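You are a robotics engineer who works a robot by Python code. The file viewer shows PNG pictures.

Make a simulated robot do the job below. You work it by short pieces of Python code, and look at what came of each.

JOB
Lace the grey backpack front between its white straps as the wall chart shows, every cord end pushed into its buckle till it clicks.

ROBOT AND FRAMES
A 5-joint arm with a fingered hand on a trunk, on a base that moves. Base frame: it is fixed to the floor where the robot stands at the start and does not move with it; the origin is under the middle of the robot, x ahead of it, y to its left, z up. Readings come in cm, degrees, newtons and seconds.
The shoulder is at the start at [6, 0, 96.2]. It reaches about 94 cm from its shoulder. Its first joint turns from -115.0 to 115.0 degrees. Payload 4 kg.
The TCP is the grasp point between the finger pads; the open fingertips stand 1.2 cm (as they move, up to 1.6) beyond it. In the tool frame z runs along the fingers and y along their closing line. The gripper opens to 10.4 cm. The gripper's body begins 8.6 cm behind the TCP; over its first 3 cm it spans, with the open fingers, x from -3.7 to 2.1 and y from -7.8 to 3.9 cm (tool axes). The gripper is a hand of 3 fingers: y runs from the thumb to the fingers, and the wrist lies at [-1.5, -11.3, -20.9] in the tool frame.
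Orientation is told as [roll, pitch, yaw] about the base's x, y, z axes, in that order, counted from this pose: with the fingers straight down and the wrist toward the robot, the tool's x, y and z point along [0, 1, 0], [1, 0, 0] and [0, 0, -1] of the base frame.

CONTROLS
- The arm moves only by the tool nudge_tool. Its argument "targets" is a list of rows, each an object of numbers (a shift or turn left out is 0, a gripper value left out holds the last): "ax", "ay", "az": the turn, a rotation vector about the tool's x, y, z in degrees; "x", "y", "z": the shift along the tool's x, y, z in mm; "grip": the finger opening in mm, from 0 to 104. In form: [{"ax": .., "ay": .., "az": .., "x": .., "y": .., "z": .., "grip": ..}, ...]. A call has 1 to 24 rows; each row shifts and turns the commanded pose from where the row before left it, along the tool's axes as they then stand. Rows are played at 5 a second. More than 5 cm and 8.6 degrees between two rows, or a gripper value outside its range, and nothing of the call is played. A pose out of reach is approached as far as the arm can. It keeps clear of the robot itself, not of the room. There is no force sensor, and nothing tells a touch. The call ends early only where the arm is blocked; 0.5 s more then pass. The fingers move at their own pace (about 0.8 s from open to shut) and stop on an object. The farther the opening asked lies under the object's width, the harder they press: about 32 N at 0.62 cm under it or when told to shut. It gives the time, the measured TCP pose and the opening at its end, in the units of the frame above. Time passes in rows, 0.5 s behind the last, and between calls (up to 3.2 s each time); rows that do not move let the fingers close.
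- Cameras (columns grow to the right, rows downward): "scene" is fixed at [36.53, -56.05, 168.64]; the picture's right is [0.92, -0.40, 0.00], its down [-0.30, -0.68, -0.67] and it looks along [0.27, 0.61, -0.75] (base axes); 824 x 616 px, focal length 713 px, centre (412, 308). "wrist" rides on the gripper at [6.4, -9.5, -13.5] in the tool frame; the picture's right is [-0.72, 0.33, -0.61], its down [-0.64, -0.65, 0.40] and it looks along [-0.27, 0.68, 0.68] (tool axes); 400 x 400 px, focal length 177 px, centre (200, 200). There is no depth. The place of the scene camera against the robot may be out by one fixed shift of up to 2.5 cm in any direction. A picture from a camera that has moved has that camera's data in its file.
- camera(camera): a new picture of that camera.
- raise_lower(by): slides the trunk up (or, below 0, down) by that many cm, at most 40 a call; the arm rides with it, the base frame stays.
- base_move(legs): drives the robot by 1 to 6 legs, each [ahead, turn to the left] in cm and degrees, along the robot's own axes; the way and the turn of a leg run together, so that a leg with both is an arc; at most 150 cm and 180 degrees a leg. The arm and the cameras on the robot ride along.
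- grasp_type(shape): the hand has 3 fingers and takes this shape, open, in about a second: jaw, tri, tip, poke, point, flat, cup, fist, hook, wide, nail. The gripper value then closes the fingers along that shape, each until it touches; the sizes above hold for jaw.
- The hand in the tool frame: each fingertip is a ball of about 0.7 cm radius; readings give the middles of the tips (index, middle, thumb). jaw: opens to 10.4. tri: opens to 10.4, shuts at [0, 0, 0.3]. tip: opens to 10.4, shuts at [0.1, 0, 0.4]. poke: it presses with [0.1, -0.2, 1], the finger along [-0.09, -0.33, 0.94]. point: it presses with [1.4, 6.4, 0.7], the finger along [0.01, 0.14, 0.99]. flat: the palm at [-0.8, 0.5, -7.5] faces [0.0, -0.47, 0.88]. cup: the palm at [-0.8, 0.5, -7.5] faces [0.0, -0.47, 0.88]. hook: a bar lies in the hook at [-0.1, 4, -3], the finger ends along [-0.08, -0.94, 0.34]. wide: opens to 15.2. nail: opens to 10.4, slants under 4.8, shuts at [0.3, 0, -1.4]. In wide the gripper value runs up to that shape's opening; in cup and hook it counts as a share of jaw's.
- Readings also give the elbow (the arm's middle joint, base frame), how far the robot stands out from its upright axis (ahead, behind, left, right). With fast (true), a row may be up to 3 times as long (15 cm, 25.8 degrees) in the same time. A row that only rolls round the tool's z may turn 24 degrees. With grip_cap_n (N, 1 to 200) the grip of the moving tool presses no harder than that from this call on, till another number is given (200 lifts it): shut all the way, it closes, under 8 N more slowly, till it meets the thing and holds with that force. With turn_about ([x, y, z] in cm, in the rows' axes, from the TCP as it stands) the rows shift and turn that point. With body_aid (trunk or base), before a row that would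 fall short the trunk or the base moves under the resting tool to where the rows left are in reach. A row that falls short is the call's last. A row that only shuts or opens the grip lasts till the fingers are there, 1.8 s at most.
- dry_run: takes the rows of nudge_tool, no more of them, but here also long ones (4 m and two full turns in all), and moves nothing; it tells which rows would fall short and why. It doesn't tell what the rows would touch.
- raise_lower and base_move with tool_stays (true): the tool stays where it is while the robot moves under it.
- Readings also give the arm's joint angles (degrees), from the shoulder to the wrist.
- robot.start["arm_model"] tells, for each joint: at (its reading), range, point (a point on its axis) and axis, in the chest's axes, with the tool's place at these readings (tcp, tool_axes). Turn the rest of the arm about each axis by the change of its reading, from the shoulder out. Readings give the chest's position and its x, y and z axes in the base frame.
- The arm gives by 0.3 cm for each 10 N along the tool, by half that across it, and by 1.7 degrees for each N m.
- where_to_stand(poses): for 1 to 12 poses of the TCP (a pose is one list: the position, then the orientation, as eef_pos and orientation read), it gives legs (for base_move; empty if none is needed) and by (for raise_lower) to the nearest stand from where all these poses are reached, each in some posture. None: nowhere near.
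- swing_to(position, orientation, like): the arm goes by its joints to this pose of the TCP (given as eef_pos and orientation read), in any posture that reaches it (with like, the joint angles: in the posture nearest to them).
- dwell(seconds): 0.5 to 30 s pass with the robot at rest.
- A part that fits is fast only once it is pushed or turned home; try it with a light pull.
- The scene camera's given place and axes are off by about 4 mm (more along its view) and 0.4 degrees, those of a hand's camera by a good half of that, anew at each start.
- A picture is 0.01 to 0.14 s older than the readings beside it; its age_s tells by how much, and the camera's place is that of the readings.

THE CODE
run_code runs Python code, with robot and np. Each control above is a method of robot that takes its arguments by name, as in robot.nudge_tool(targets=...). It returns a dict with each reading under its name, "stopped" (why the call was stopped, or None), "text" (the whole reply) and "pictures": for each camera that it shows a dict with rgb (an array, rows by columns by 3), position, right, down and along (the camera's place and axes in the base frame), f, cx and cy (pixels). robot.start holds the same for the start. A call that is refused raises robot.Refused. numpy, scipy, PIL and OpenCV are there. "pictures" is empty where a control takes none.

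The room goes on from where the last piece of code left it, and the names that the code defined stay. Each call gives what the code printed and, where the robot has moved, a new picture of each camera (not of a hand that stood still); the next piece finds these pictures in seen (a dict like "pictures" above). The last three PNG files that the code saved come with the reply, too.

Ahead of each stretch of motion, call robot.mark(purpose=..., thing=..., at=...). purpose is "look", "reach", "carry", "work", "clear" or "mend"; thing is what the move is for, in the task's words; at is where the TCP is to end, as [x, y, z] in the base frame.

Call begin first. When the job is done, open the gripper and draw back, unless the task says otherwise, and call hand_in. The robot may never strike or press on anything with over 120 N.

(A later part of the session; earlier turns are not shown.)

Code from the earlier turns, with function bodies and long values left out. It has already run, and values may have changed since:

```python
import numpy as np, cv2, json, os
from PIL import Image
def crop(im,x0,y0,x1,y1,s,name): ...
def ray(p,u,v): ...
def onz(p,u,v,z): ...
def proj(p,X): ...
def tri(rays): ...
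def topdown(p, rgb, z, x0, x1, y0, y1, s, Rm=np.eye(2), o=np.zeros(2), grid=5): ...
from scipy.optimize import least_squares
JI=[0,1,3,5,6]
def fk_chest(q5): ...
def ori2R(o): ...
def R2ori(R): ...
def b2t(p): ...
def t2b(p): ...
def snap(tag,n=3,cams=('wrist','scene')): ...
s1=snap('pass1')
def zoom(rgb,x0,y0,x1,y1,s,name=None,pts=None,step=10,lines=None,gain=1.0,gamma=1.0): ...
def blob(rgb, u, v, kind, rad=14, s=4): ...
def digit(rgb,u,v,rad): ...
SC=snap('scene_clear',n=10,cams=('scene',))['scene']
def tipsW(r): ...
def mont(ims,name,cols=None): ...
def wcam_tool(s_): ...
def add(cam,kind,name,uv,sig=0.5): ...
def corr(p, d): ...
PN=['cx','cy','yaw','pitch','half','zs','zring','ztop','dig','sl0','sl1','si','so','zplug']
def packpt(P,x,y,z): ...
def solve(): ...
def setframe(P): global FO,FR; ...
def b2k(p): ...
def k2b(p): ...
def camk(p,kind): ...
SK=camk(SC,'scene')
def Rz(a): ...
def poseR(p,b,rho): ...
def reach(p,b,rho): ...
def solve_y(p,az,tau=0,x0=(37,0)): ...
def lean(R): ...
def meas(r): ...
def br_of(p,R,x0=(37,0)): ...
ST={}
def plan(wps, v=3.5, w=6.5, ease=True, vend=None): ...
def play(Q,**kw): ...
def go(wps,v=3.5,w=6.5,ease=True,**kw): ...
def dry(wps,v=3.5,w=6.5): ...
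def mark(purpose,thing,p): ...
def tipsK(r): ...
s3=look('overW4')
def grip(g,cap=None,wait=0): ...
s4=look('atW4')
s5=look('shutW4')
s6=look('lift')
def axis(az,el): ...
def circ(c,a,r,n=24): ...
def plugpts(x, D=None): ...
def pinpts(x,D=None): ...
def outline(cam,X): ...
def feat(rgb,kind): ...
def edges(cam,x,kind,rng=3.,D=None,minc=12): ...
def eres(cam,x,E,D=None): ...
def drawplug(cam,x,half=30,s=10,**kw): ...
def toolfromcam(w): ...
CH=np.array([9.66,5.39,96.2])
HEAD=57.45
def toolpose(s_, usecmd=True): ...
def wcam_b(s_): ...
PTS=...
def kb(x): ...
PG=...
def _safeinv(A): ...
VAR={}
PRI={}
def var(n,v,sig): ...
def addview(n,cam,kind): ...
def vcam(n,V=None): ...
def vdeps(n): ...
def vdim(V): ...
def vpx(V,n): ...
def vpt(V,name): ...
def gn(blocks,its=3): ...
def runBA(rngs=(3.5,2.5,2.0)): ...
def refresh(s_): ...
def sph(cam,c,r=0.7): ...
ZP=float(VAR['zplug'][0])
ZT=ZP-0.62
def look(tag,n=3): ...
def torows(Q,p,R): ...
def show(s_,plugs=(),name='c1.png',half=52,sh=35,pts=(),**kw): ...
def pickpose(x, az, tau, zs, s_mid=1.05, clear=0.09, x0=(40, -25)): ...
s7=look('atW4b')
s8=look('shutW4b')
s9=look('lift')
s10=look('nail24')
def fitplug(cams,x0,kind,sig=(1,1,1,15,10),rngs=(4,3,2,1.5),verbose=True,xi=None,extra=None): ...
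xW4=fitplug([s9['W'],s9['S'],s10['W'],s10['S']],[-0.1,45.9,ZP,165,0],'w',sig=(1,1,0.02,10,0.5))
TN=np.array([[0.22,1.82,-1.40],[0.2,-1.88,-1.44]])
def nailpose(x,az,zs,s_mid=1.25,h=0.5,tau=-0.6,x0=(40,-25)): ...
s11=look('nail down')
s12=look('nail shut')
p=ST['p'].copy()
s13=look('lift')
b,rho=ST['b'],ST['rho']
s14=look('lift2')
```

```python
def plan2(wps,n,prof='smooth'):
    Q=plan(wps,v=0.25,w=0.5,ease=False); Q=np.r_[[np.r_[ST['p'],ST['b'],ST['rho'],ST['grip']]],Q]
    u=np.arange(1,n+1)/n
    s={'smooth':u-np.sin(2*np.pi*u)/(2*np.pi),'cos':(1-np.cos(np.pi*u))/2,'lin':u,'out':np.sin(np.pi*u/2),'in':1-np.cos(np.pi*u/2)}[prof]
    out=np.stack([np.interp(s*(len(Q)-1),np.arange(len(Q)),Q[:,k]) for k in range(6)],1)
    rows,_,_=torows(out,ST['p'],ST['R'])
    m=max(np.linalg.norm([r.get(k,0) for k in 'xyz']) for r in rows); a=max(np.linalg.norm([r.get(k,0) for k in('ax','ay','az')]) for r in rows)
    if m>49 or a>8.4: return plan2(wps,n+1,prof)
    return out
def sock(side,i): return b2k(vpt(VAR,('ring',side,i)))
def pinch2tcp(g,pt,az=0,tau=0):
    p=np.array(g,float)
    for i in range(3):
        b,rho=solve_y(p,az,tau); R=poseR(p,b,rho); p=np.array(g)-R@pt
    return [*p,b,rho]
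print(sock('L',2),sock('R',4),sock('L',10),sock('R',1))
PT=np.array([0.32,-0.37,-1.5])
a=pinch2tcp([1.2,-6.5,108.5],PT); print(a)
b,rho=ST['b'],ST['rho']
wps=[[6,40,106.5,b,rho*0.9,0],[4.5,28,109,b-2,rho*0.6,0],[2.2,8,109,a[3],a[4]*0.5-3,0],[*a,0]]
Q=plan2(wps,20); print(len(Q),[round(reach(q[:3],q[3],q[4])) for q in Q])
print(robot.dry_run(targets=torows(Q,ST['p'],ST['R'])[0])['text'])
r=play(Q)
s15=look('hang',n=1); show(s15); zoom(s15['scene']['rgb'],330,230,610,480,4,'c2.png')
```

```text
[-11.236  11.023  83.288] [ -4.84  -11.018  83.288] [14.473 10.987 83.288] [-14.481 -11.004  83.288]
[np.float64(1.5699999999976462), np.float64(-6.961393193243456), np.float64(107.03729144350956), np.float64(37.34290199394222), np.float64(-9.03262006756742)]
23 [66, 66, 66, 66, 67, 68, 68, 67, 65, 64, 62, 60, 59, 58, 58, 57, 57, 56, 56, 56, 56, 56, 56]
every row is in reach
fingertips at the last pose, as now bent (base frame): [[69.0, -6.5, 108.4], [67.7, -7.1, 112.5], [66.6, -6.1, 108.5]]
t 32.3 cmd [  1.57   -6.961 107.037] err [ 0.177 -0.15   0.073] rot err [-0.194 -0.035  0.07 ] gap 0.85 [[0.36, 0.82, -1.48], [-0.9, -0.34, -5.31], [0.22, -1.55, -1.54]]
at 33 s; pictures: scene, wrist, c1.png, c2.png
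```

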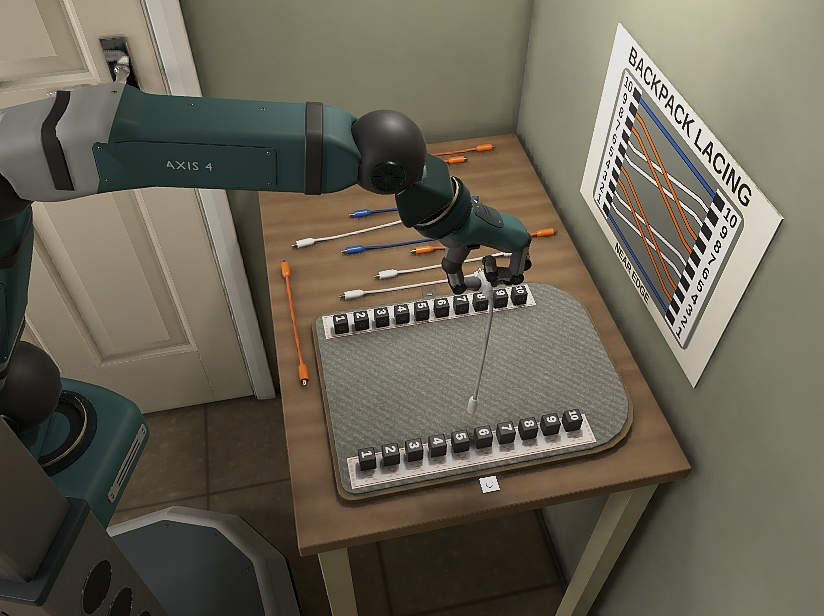

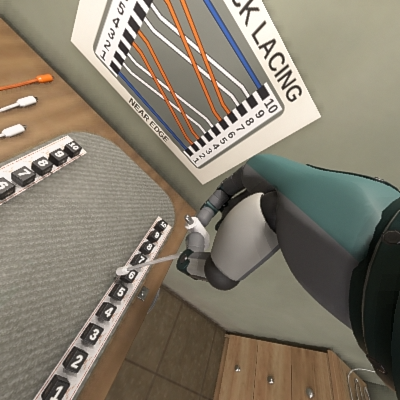

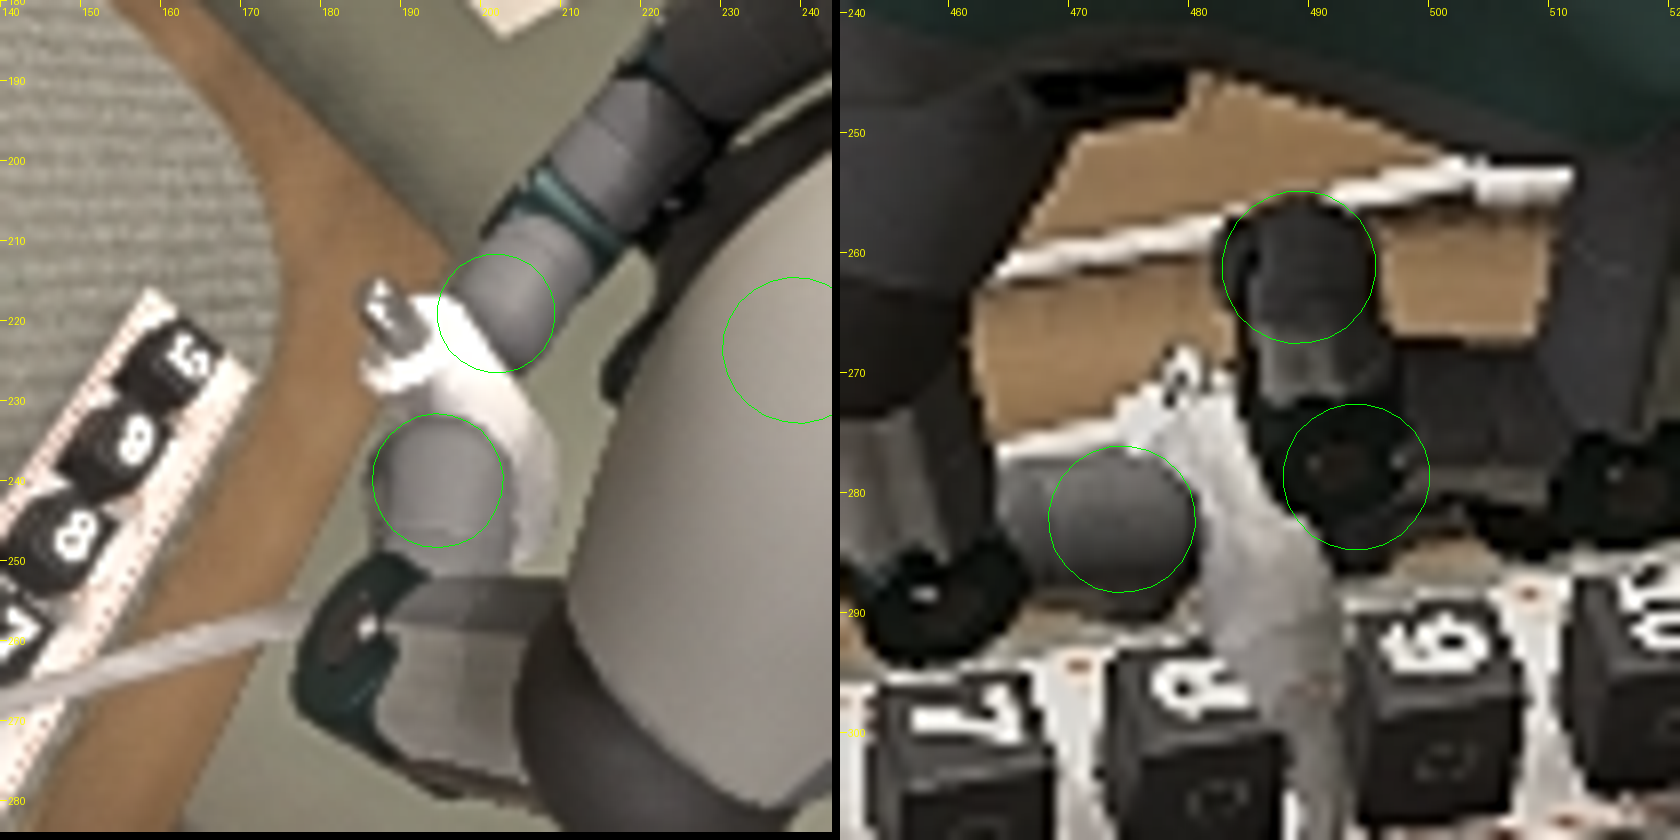

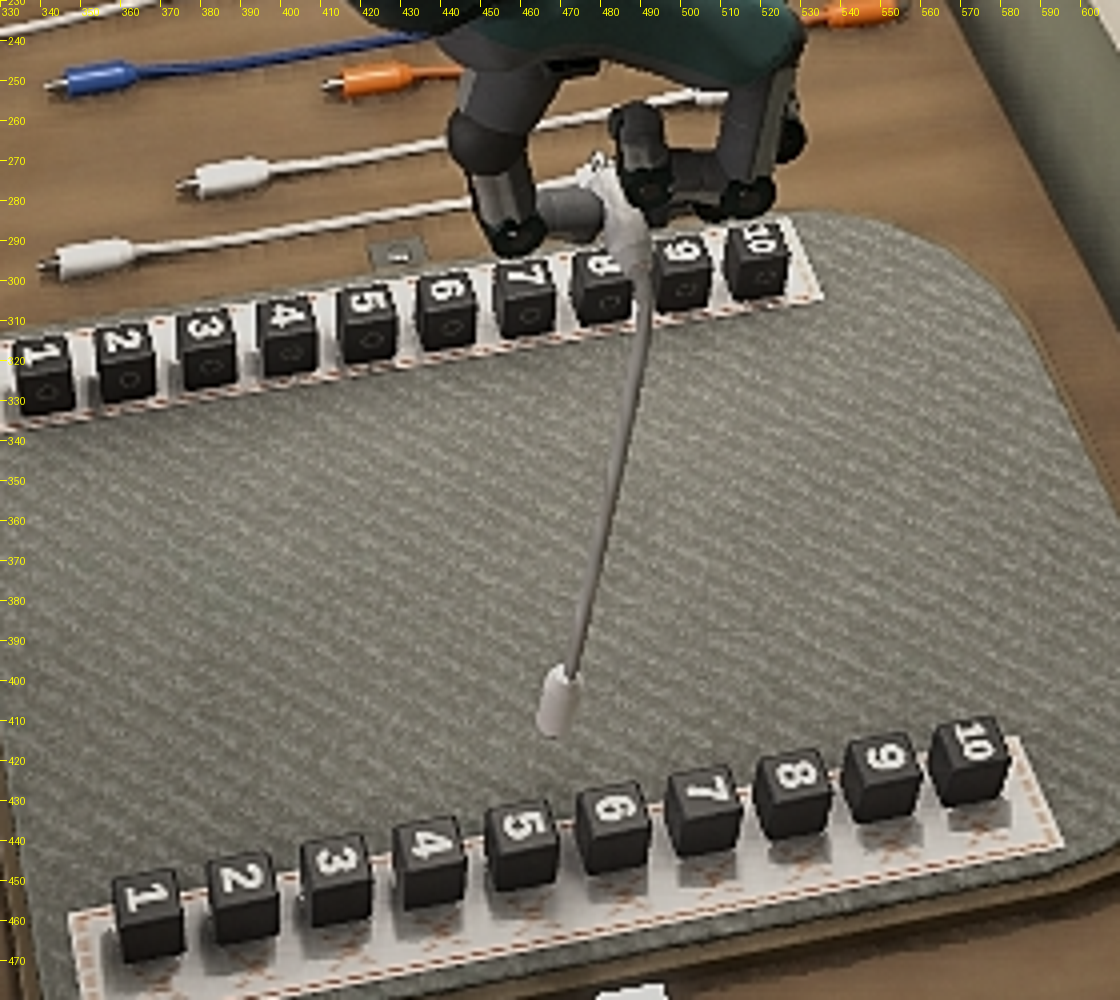

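```python
def offs(s_):
    p,R=toolfromcam(s_['wrist']); pc,Rc=s_['cmd']; pm,Rm=meas(s_['r'])
    pf,Rf=fk_chest([s_['r']['joint angles'][j] for j in JI]); pf=b2k(Rz(HEAD)@pf+CH)
    return np.array([b2k(p)-pc,pm-pc,pf-pc])
for s_ in (s3,s4,s5,s6,s7,s8,s9,s10,s11,s12,s13,s14,s15): o=offs(s_); print(s_['tag'],o.mean(0),'|',o[0],o[1],o[2])
s16=look('hang2',n=1)
for s_ in (s15,s16):
    X,e=tri([ray(s_['W'],*blob(s_['W']['rgb'],121,271,'w',8)),ray(s_['S'],467,406)]); print(X,e)
def intool(s_,x):
    a=axis(x[3],x[4])@s_['R']; return (np.array(x[:3])-s_['p'])@s_['R'],a,np.degrees(np.arcsin(a[2])),np.degrees(np.arctan2(a[1],a[0]))
def fromtool(s_,f,a):
    a=s_['R']@np.array(a); return np.r_[s_['p']+s_['R']@np.array(f),np.degrees(np.arctan2(a[1],a[0])),np.degrees(np.arcsin(a[2]/np.linalg.norm(a)))]
x0=fromtool(s16,PT+1.25*np.array([.87,0,-.5]),[.87,0,-.5])
xh=fitplug([s16['W'],s16['S']],x0,'w',sig=(.15,.3,.15,4,10)); print(intool(s16,xh))
show(s16,[xh]); zoom(s16['W']['rgb'],30,200,200,400,5,'c2.png')
```

```text
overW4 [ 0.072 -0.035 -0.023] | [ 0.146 -0.038 -0.035] [-0.024 -0.097  0.03 ] [ 0.095  0.03  -0.063]
atW4 [0.001 0.044 0.013] | [-0.082  0.012  0.023] [ 0.101 -0.001 -0.002] [-0.017  0.121  0.019]
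shutW4 [-0.058  0.064  0.119] | [-0.038  0.053  0.212] [-0.089  0.033  0.108] [-0.046  0.105  0.036]
lift [-0.024 -0.065  0.032] | [ 0.018 -0.157 -0.009] [ 0.018 -0.038 -0.01 ] [-0.107 -0.001  0.114]
atW4b [-0.037  0.007 -0.154] | [ 0.011  0.04  -0.139] [-0.067 -0.004 -0.182] [-0.056 -0.015 -0.14 ]
shutW4b [-0.06  -0.006 -0.03 ] | [-0.044 -0.032 -0.063] [-0.084  0.033 -0.032] [-0.052 -0.019  0.004]
lift [ 0.033 -0.028 -0.142] | [ 0.032 -0.056 -0.159] [ 0.118 -0.009 -0.152] [-0.05  -0.018 -0.116]
nail24 [ 0.049 -0.016 -0.124] | [ 0.034 -0.057 -0.177] [ 0.118 -0.009 -0.162] [-0.005  0.019 -0.035]
nail down [-0.003 -0.005  0.094] | [ 0.017 -0.041  0.101] [-0.018 -0.049  0.064] [-0.007  0.075  0.118]
nail shut [0.019 0.069 0.127] | [-0.007  0.09   0.135] [0.049 0.025 0.074] [0.014 0.093 0.173]
lift [ 0.048 -0.068 -0.04 ] | [ 0.018 -0.109 -0.144] [ 0.147 -0.16   0.064] [-0.022  0.063 -0.039]
lift2 [0.084 0.022 0.026] | [ 0.054 -0.023 -0.012] [0.128 0.013 0.05 ] [0.071 0.077 0.04 ]
hang [ 0.118 -0.136  0.065] | [ 0.08  -0.246  0.127] [ 0.177 -0.15   0.073] [ 0.096 -0.01  -0.004]
[-0.274 -9.063 86.771] [np.float64(0.17956555679496405), np.float64(0.17956555679496153)]
[ 0.437 -9.142 87.123] [np.float64(0.5938536462527693), np.float64(0.5938536462527715)]
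plug [  1.183  -5.614 108.709  95.655  18.921] n [45, 20] med [0.13, 0.26]
(array([ 1.275, -0.462, -1.757]), array([ 0.906, -0.093, -0.413]), np.float64(-24.422001455636018), np.float64(-5.848262911942224))
at 34 s; pictures: c1.png, c2.png
```

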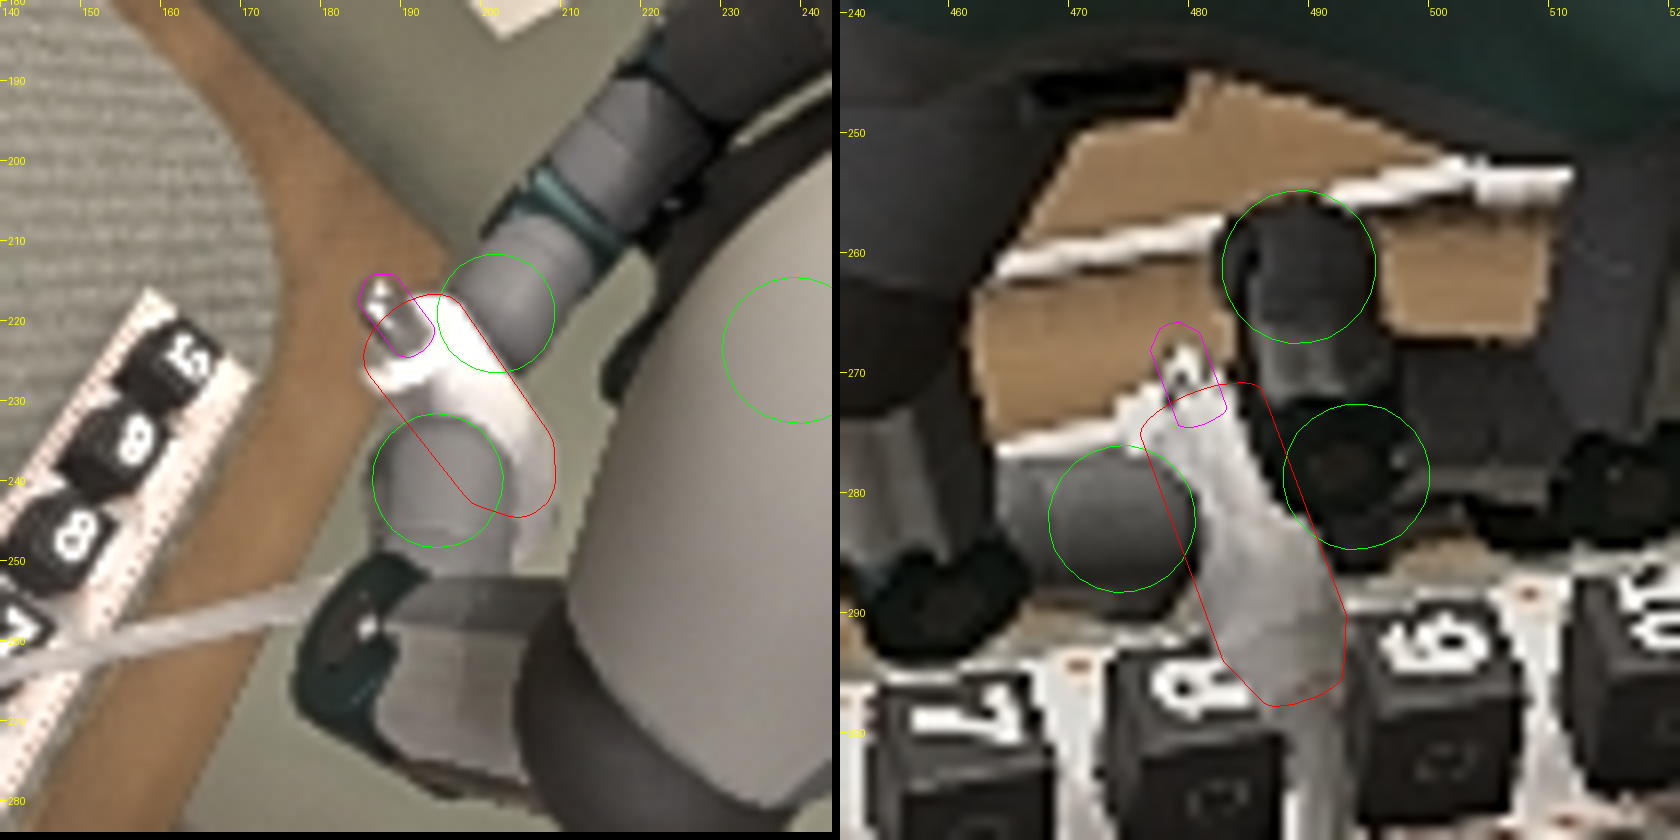

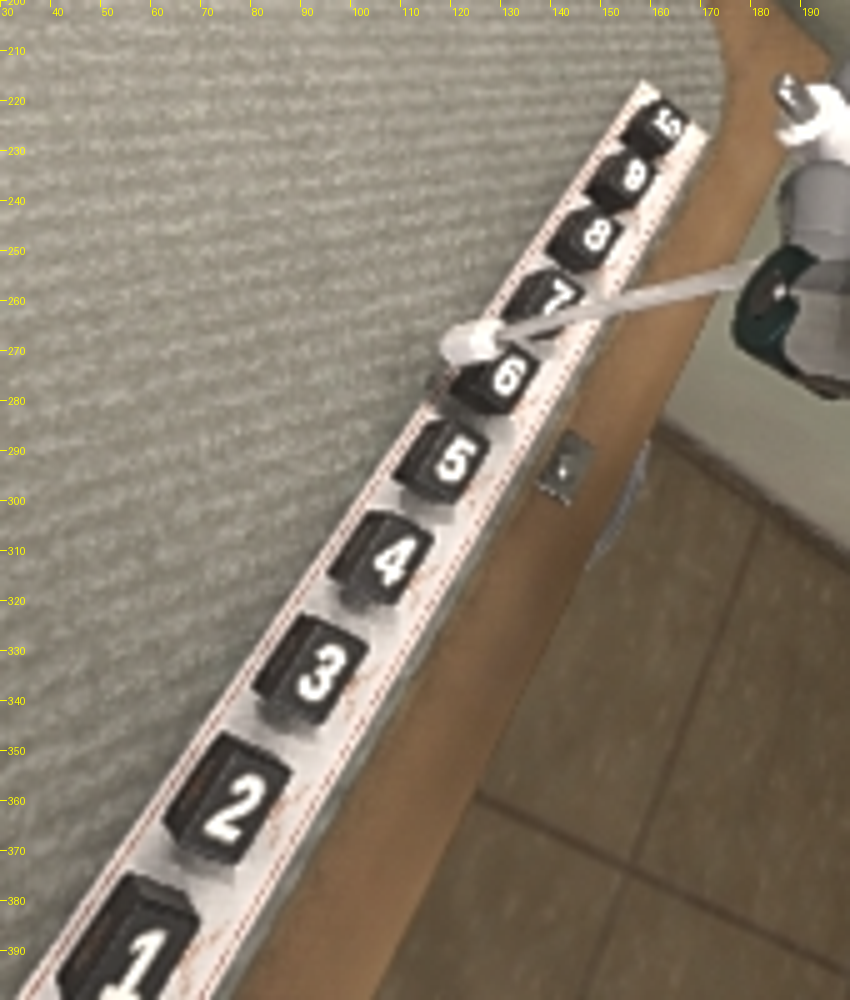

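```python
G=[(1.2,-6.5,105.6),(1.2,-1.5,101.0),(-0.3,2.0,97.2),(-7.5,3.6,90.2),(-10.6,5.8,86.8),(-11.2,7.2,85.0)]
wps=[pinch2tcp(g,PT)+[0] for g in G]
Q=plan2(wps,20,'cos'); print(len(Q))
r=play(Q)
s17=look('laid'); show(s17); zoom(s17['scene']['rgb'],300,230,610,480,4,'c2.png'); zoom(s17['W']['rgb'],0,0,400,400,3,'wr.png')
```

```text
20
t 38.4 cmd [-10.83    7.022  83.477] err [ 0.126 -0.138 -0.147] rot err [0.095 0.005 0.06 ] gap 0.85 [[0.4, 0.69, -1.36], [-0.9, -0.34, -5.31], [0.22, -1.55, -1.54]]
at 38 s; pictures: scene, wrist, c1.png, c2.png, wr.png
```

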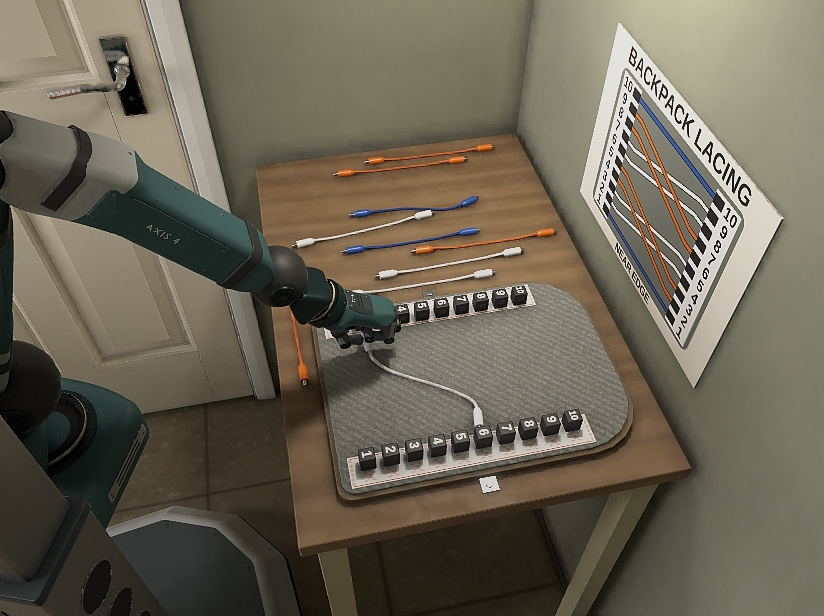

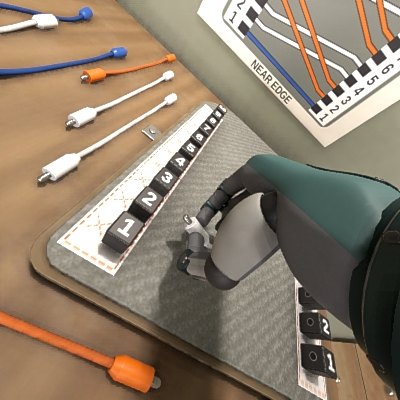

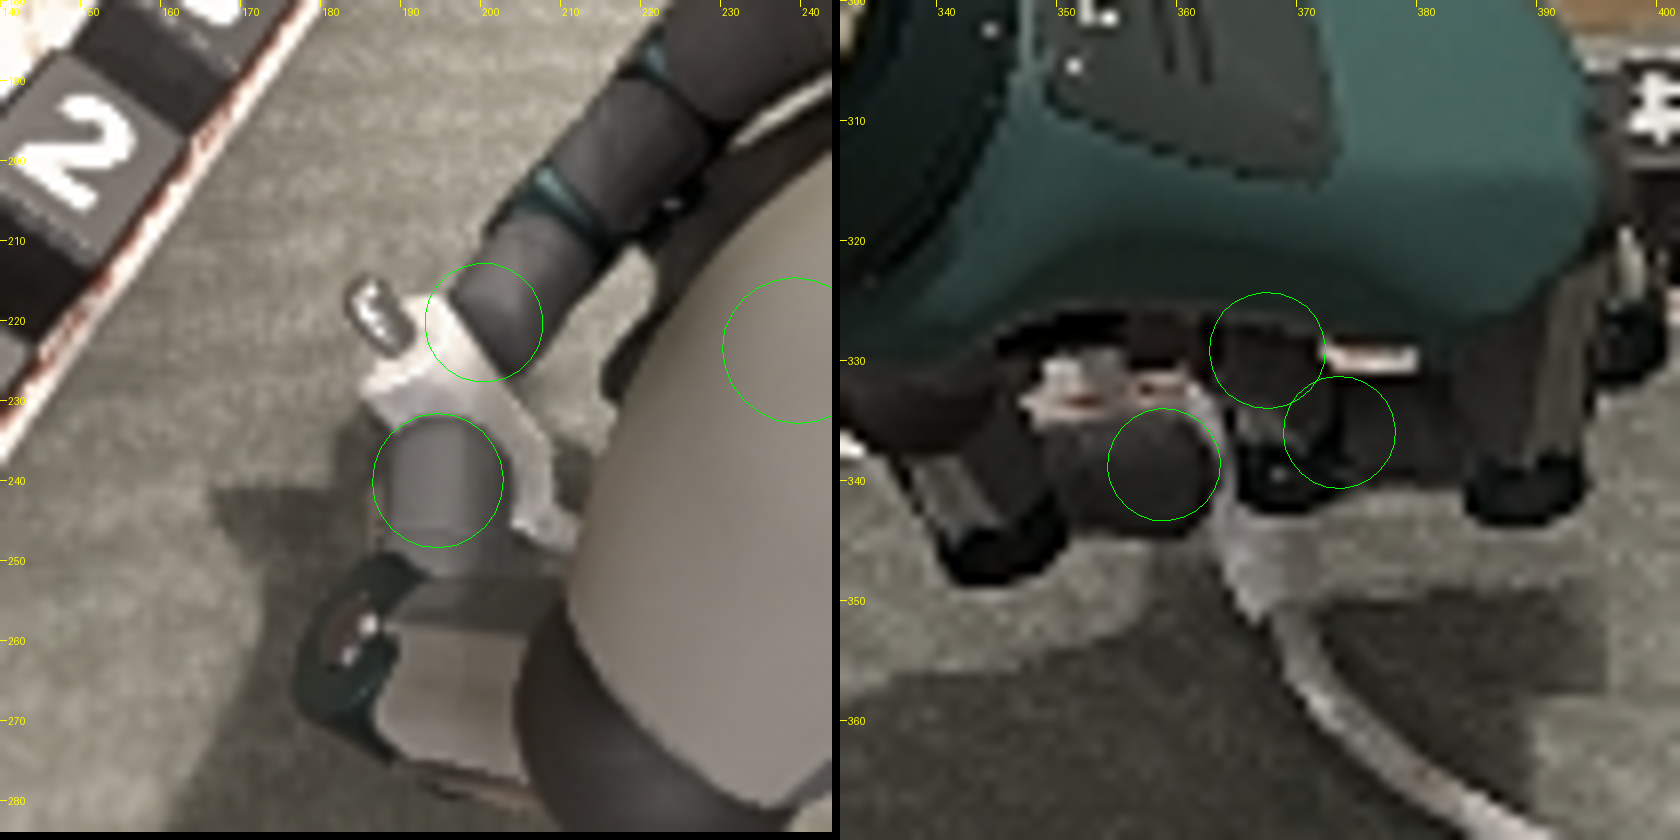

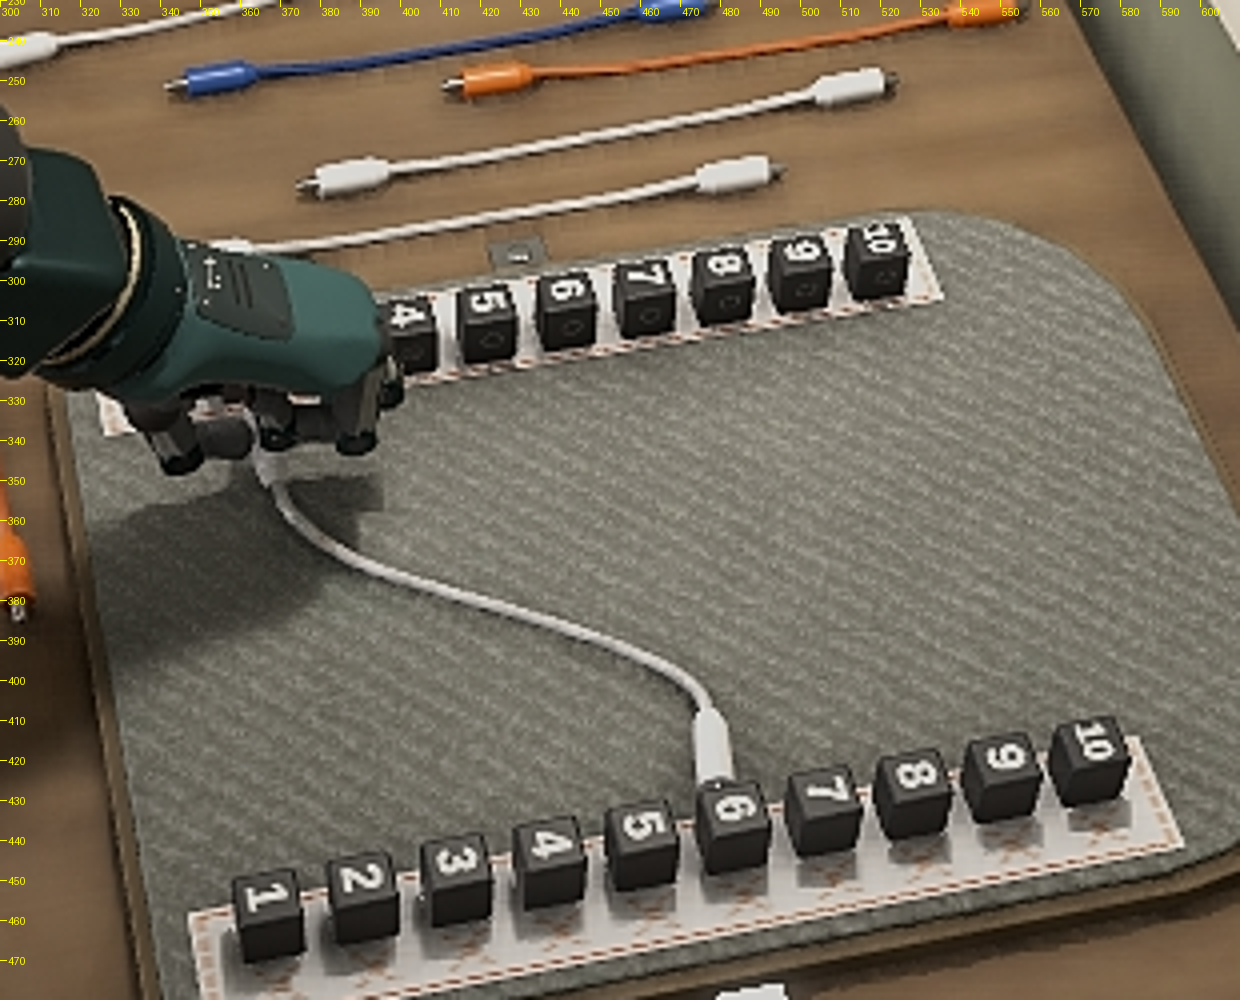

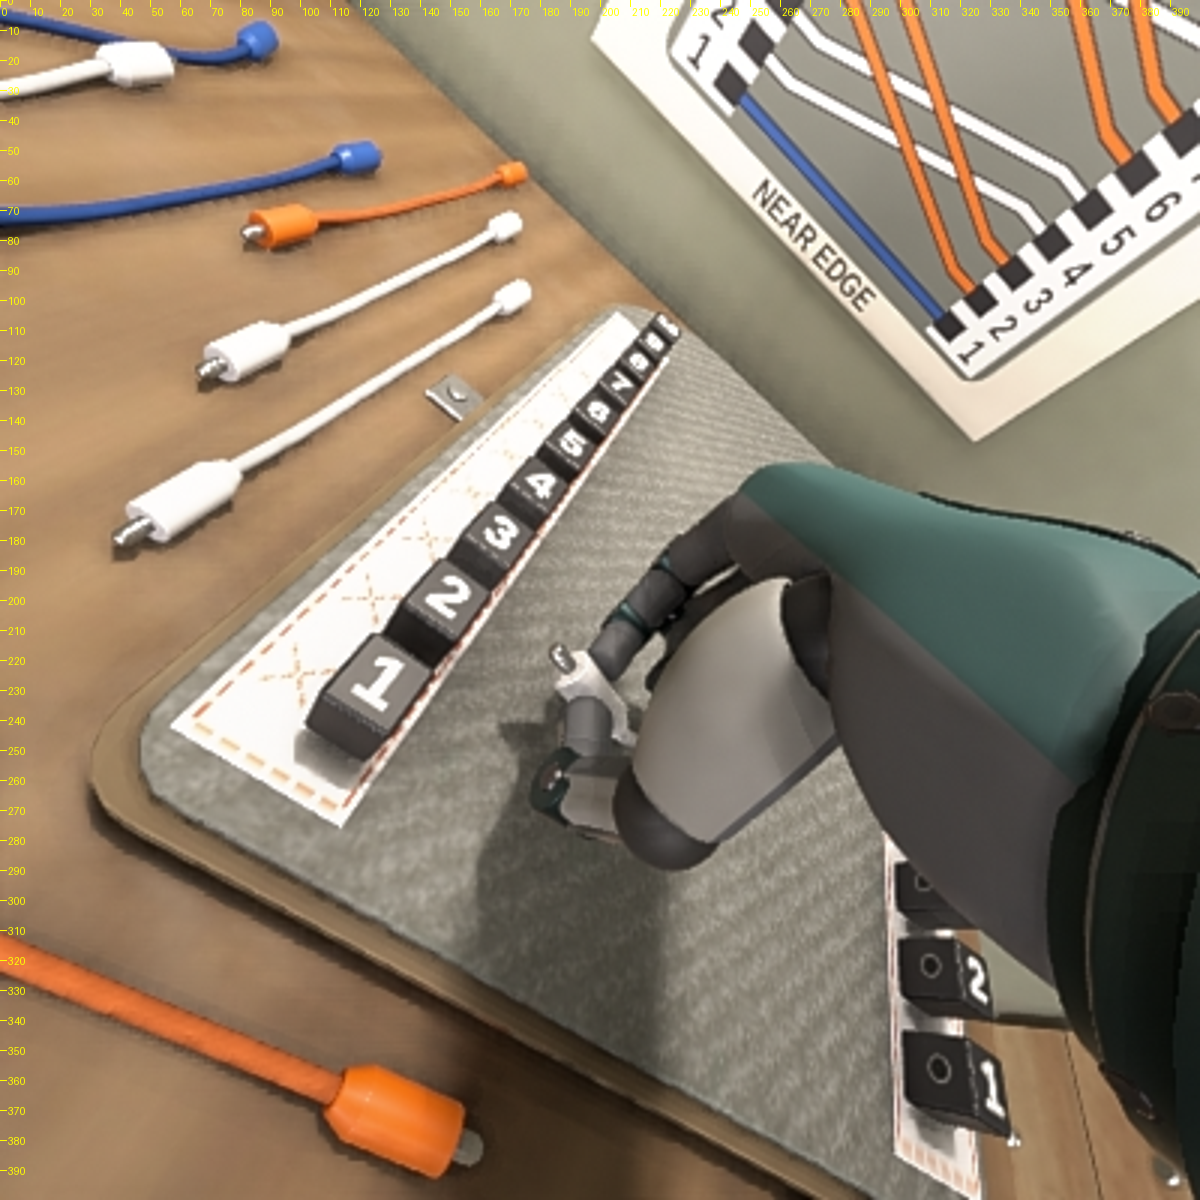

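```python
def rect(cam,c,e1,e2,h1,h2,s=20):
    a=(np.arange(int(2*h1*s))+.5)/s-h1; b=(np.arange(int(2*h2*s))+.5)/s-h2
    X=c+a[None,:,None]*np.array(e1)+b[:,None,None]*np.array(e2)
    uv=proj(cam,X).astype(np.float32); ok=(uv.min()>1)&(uv[...,0].max()<cam['rgb'].shape[1]-1)&(uv[...,1].max()<cam['rgb'].shape[0]-1)&(((X-cam['position'])@cam['along']).min()>1)
    return cv2.remap(cam['rgb'],uv[...,0]-.5,uv[...,1]-.5,cv2.INTER_CUBIC),X,bool(ok)
def topc(side,i):
    Pk=dict(zip(PN,VAR['P'])); sg=1 if side=='L' else -1
    return b2k(packpt(Pk,(i-5.5)*Pk['pitch'],sg*(Pk['half']+Pk['dig']),Pk['ztop']))
def tiles(cams,name):
    ims=[]
    for cam in cams:
        for side in 'LR':
            for i in range(1,11):
                im,X,ok=rect(cam,topc(side,i),[0,-1,0],[-1,0,0],1.6,1.6,25); ims.append(Image.fromarray(im))
    mont(ims,name,20)
tiles([SK if False else camk(SC,'scene'),s1 and camk(s1['wb'],'wrist'),s16['W'],s17['W']],'c1.png')
ims=[]
for cam,side in ((camk(SC,'scene'),'L'),(camk(s1['wb'],'wrist'),'L'),(camk(s1['wb'],'wrist'),'R'),(s17['W'],'R')):
    for i in range(1,11):
        im,X,ok=rect(cam,sock(side,i),[1,0,0],[0,0,-1],1.6,1.6,50); im=(255*(im/255.)**0.6).astype(np.uint8); cv2.drawMarker(im,(80,80),(0,255,0),0,6); ims.append(Image.fromarray(im))
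mont(ims,'c2.png',10)
Image.fromarray(topdown(s17['W'],s17['W']['rgb'],84.43,-18,-2,5,17,70,grid=1)).save('wr.png')
```

```text
at 38 s; pictures: c1.png, c2.png, wr.png
```

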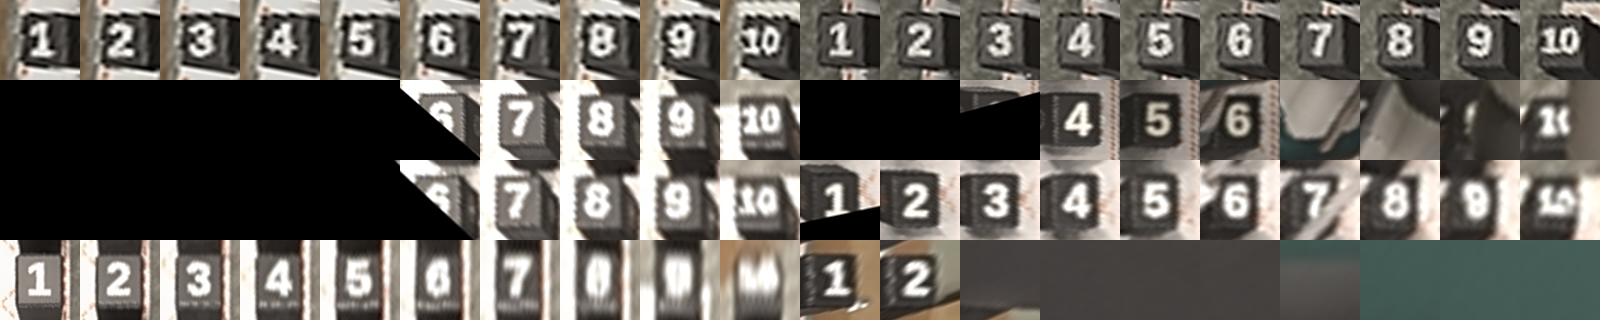

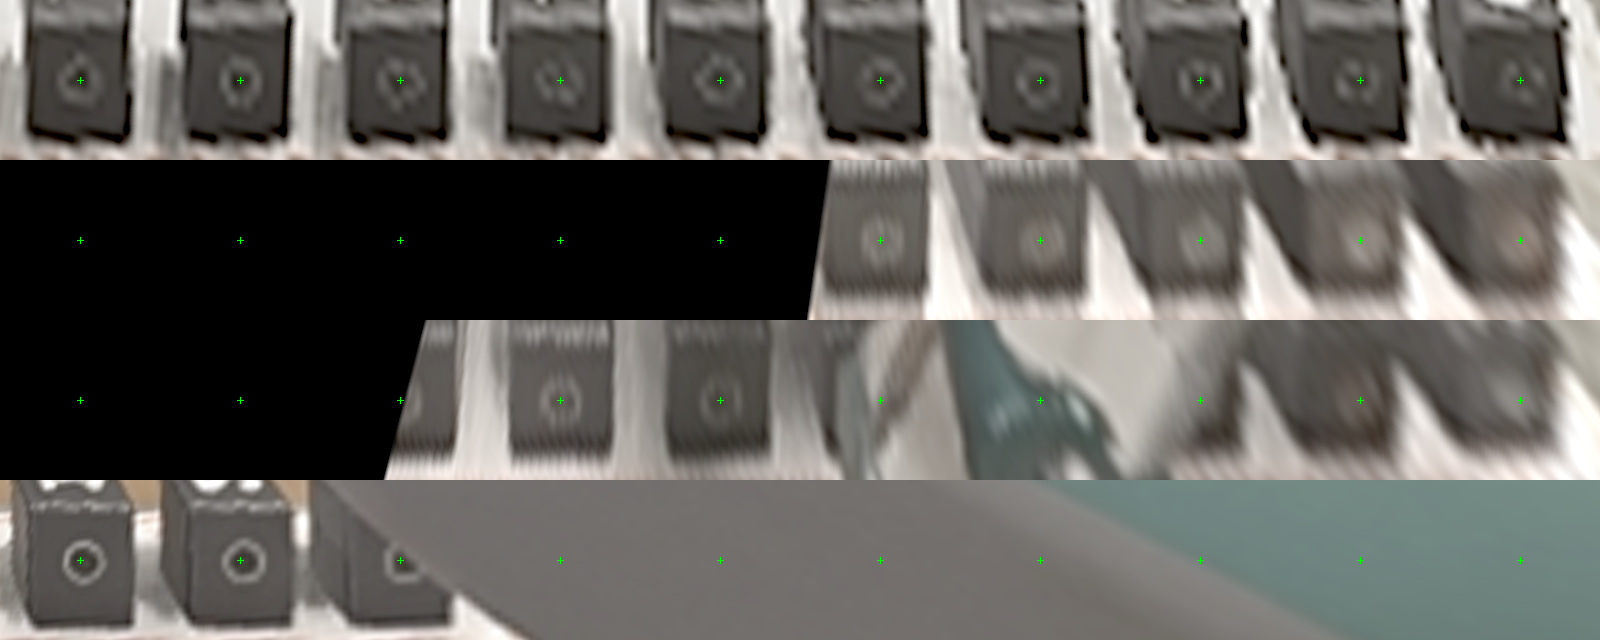

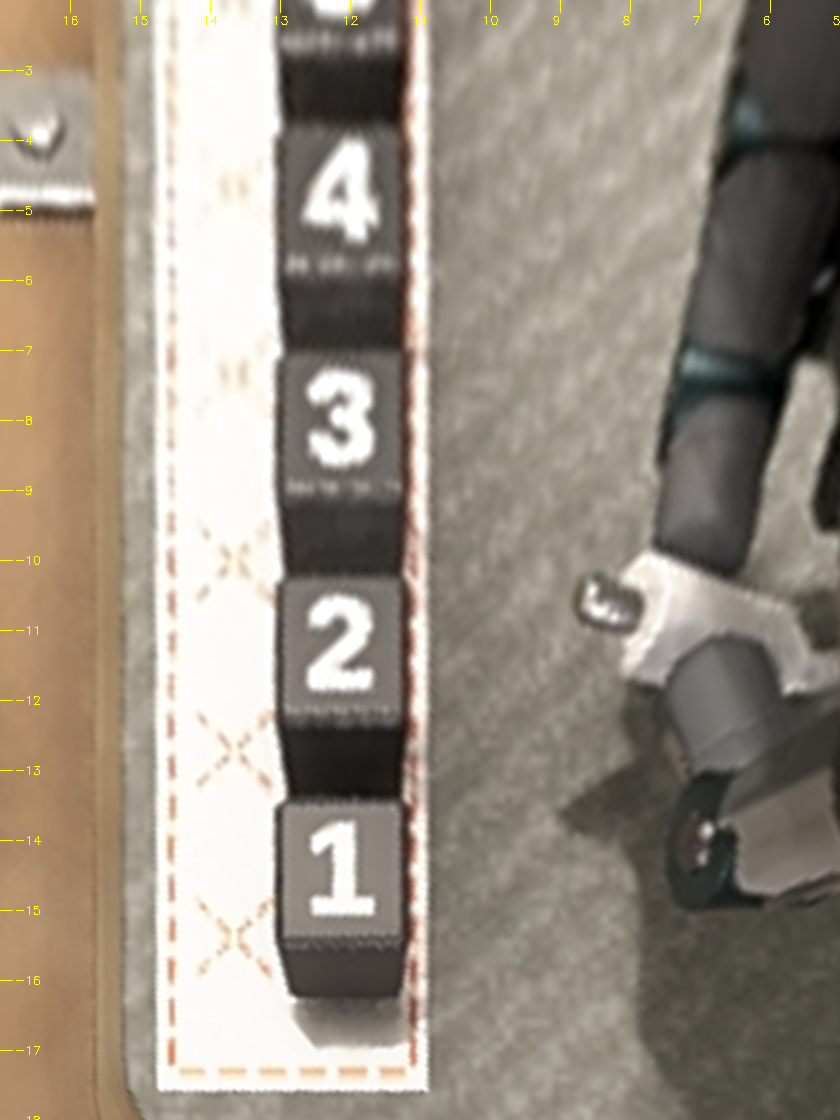

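```python
def finddigit(cam,side,i,c=None):
    c=(topc(side,i) if c is None else c).copy()
    for it in range(3):
        im,X,ok=rect(cam,c,[0,-1,0],[-1,0,0],0.92 if i==10 else 0.75,0.88,25)
        if not ok: return None
        g=im.astype(float).min(2); lo=np.percentile(g,25); hi=np.percentile(g,97)
        if hi-lo<60 or lo>150: return None
        w=np.clip((g-lo)/(hi-lo)-0.3,0,0.5); c2=(X*w[...,None]).sum((0,1))/w.sum()
        if np.linalg.norm(c2-c)>0.45: return None
        c=c2
    border=np.r_[w[0],w[-1],w[:,0],w[:,-1]].mean()
    if border>(0.03 if i<10 else 0.06) or not 0.12<(w>0.2).mean()<0.6: return None
    return proj(cam,c)
_yy,_xx=(np.mgrid[:48,:48]+.5)/40-0.6; _rr=np.hypot(_xx,_yy); RING=np.exp(-((_rr-0.37)/0.09)**2).astype(np.float32)
def findring(cam,side,i,thr=0.55):
    im,X,ok=rect(cam,sock(side,i),[1,0,0],[0,0,-1],0.9,0.9,40)
    if not ok: return None
    g=im.astype(np.float32).mean(2)
    if np.median(g)>95: return None
    m=cv2.matchTemplate(g,RING,cv2.TM_CCOEFF_NORMED); k=np.unravel_index(np.argmax(m),m.shape)
    if m[k]<thr or min(k)==0 or max(k)==m.shape[0]-1: return None
    return proj(cam,(X[k[0]+23,k[1]+23]+X[k[0]+24,k[1]+24])/2)
def pxsize(cam,X,n):
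    # cm per pixel on a plane with normal n (worst direction)
    r=X-cam['position']; d=np.linalg.norm(r); return (r@cam['along'])/cam['f']/max(abs(r@np.array(n))/d,1e-3)
def autoobs(cam):
    out=[]
    for side in 'LR':
        for i in range(1,11):
            if pxsize(cam,topc(side,i),[0,0,1])<0.36:
                uv=finddigit(cam,side,i)
                if uv is not None: out.append((('dig',side,i),*uv,0.3))
            X=sock(side,i)
            if (cam['position'][1]-X[1])*(-1 if side=='L' else 1)>0 and pxsize(cam,X,[0,1,0])<0.38:
                uv=findring(cam,side,i)
                if uv is not None: out.append((('ring',side,i),*uv,0.3))
    return out
def vk(v):
    c=vcam(v); return dict(c,position=b2k(c['position']),right=c['right']@FR,down=c['down']@FR,along=c['along']@FR)
addview('s16',s16['wb'],'wrist'); addview('s17',s17['wb'],'wrist')
for n in ('s7','s9','s11'): addview(n,globals()[n]['wb'],'wrist')
for n in ('O3n','O4n','B2n'): PG[n][2].extend(['s7','s9','s11'])
for n in ('W1n','W2n','O2n'): PG[n][2].append('s17')
for n in ('W1f','W2f','O2f'): PG[n][2].append('s16')
PTS=[o for o in PTS if o[1][0]=='strap' or (o[0]=='sc' and o[1][0]=='ring')]
for v in ('sc2','s1','s2','s16','s17'):
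    L=autoobs(vk(v)); print(v,[''.join(map(str,(o[0][0][0],)+o[0][1:])) for o in L]); PTS+=[(v,)+o for o in L]
PTS+=[('s17',('strap','L',0,1),56.8,241.8,0.5),('s17',('strap','L',0,0),113.4,275.6,0.5),('s17',('strap','R',0,0),298.2,384.4,0.6),('s16',('strap','R',1,0),158.7,215.8,0.5),('s16',('strap','R',1,1),172,227.5,0.5)]
PRI['dig']=(PRI['dig'][0],np.full(20,0.1))
runBA((2.5,2.0)); DIM=vdim(VAR); DS,DW=VAR['DS'],VAR['DW']; print(VAR['dig'].reshape(-1,2).T)
for v,nm,u,w,sg in PTS:
    e=proj(vcam(v),vpt(VAR,nm))-[u,w]
    if np.abs(e).max()>0.7: print(v,nm,e)
refresh(s17)
xP2=fitplug([s17['S']],[1.3,-9.3,82.35,-100,0],'w',sig=(1,1,0.02,15,0.5))
x0=fromtool(s17,[1.275,-0.46,-1.757],[0.906,-0.093,-0.413])
xh=fitplug([s17['W'],s17['S']],x0,'w',sig=(.15,.15,.15,4,6)); print(intool(s17,xh))
mont([drawplug(s17['S'],xP2,20,15),drawplug(s17['W'],xh,20,15)],'c1.png')
```

```text
sc2 ['dL1', 'rL1', 'dL2', 'rL2', 'dL3', 'rL3', 'dL4', 'rL4', 'dL5', 'rL5', 'dL6', 'rL6', 'rL7', 'dL8', 'rL8', 'dL9', 'rL9', 'dL10', 'rL10', 'dR1', 'dR2', 'dR3', 'dR4', 'dR5', 'dR6', 'dR7', 'dR8', 'dR9', 'dR10']
s1 ['rL6', 'rL7', 'dL8', 'dL9', 'dR4', 'rR4', 'dR5', 'rR5', 'dR6', 'dR10']
s2 ['dL7', 'dL8', 'dL9']
s16 ['dL8', 'dL9', 'dL10', 'dR2', 'dR3', 'dR4', 'dR5', 'dR6', 'dR8', 'dR9']
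s17 ['dL1', 'dL2', 'dL3', 'dL4', 'dL5', 'dL6', 'dL7', 'dR1', 'rR1', 'dR2', 'rR2', 'rR3']
DS [ 0.625 -0.546  1.55  -0.287 -0.01  -0.186] sd [0.147 0.113 0.168 0.055 0.068 0.059]
DW [ 0.203  0.215  0.095 -0.104 -0.16  -0.208] sd [0.067 0.046 0.077 0.072 0.065 0.057]
zplug [80.764] sd [0.086]
dim [0.63  2.405 0.545 0.407] sd [0.002 0.024 0.093 0.041]
{'cx': (67.82, 0.06), 'cy': (0.28, 0.05), 'yaw': (-11.24, 0.07), 'pitch': (3.21, 0.01), 'half': (11.01, 0.03), 'zs': (81.78, 0.09), 'zring': (83.29, 0.09), 'ztop': (84.42, 0.08), 'dig': (1.04, 0.03), 'sl0': (-17.04, 0.03), 'sl1': (17.07, 0.04), 'si': (10.63, 0.03), 'so': (15.27, 0.03)}
edge med 0.24126649651559257
s1 [-0.008 -0.001 -0.034  0.03  -0.069 -0.053]
s2 [-0.006 -0.007 -0.007  0.066 -0.004 -0.002]
s3 [-0.036  0.002  0.053  0.013 -0.022 -0.024]
s4 [ 0.038 -0.009  0.019 -0.026  0.035 -0.018]
s6 [-0.038 -0.01  -0.018  0.033 -0.08   0.057]
s16 [ 0.004  0.006  0.038 -0.024  0.076 -0.026]
s17 [ 0.007  0.019 -0.01  -0.091  0.023  0.015]
s7 [-0.002 -0.01   0.004 -0.004 -0.01   0.001]
s9 [ 0.005  0.021 -0.032 -0.027 -0.009 -0.01 ]
s11 [ 0.047  0.    -0.007  0.008  0.024  0.013]
[[-0.04  -0.012  0.015 -0.008  0.026  0.012  0.151  0.01   0.013 -0.016]
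 [ 0.002  0.004 -0.041 -0.048  0.012  0.023 -0.016 -0.004 -0.008 -0.017]]
s1 ('dig', 'R', 10) [0.934 0.468]
plug [   1.311   -9.232   82.35  -104.982    0.008] n [11] med [0.31]
plug [-11.232   8.108  85.124  92.371  25.82 ] n [52, 25] med [0.19, 0.24]
(array([ 1.3  , -0.458, -1.607]), array([ 0.936, -0.039, -0.349]), np.float64(-20.44027422805405), np.float64(-2.3905845452176666))
at 38 s; pictures: c1.png
```

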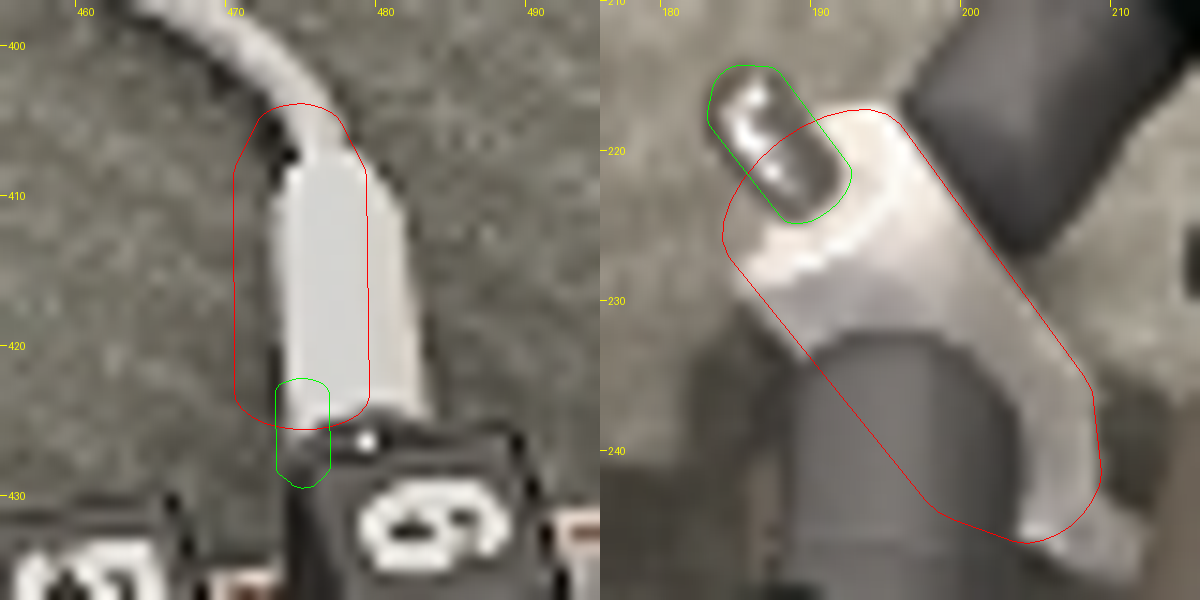

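```python
mark('work','white cord end, left buckle 2',k2b([0,0,0])*0+np.array([-10.9,9.8,81.8]))
ZC=81.70
PT=np.array([0.32,-0.42,-1.46])
a=pinch2tcp([-11.3,7.5,ZC+0.62],PT)
Q=[[a[0],a[1],a[2]+dz,a[3],a[4],0] for dz in (1.7,0.9,0.5,0.25,0.08,0.0)]
r=play(Q,grip_cap_n=4)
s18=look('touch'); print(s18['T'],offs(s18).mean(0))
x0=fromtool(s18,[1.35,-0.46,-1.35],[0.99,-0.04,0.1])
xh=fitplug([s18['W'],s18['S']],x0,'w',sig=(.15,.15,.15,4,10)); print(intool(s18,xh)); show(s18,[xh])
```

```text
t 39.8 cmd [-10.88    7.326  80.836] err [ 0.277 -0.126  0.204] rot err [ 0.005  0.033 -0.049] gap 0.92 [[0.42, 0.67, -1.46], [-0.9, -0.34, -5.31], [0.25, -1.61, -1.56]]
[[-10.021   7.529  82.571]
 [-11.029   5.836  86.272]
 [-12.301   7.347  82.654]] [ 0.189 -0.064  0.243]
plug [-11.289   8.408  82.529  91.999  -1.41 ] n [57, 23] med [0.26, 0.14]
(array([ 1.292, -0.597, -1.332]), array([ 0.992, -0.034,  0.123]), np.float64(7.046440219542718), np.float64(-1.9601324643733908))
at 40 s; pictures: scene, wrist, c1.png
```

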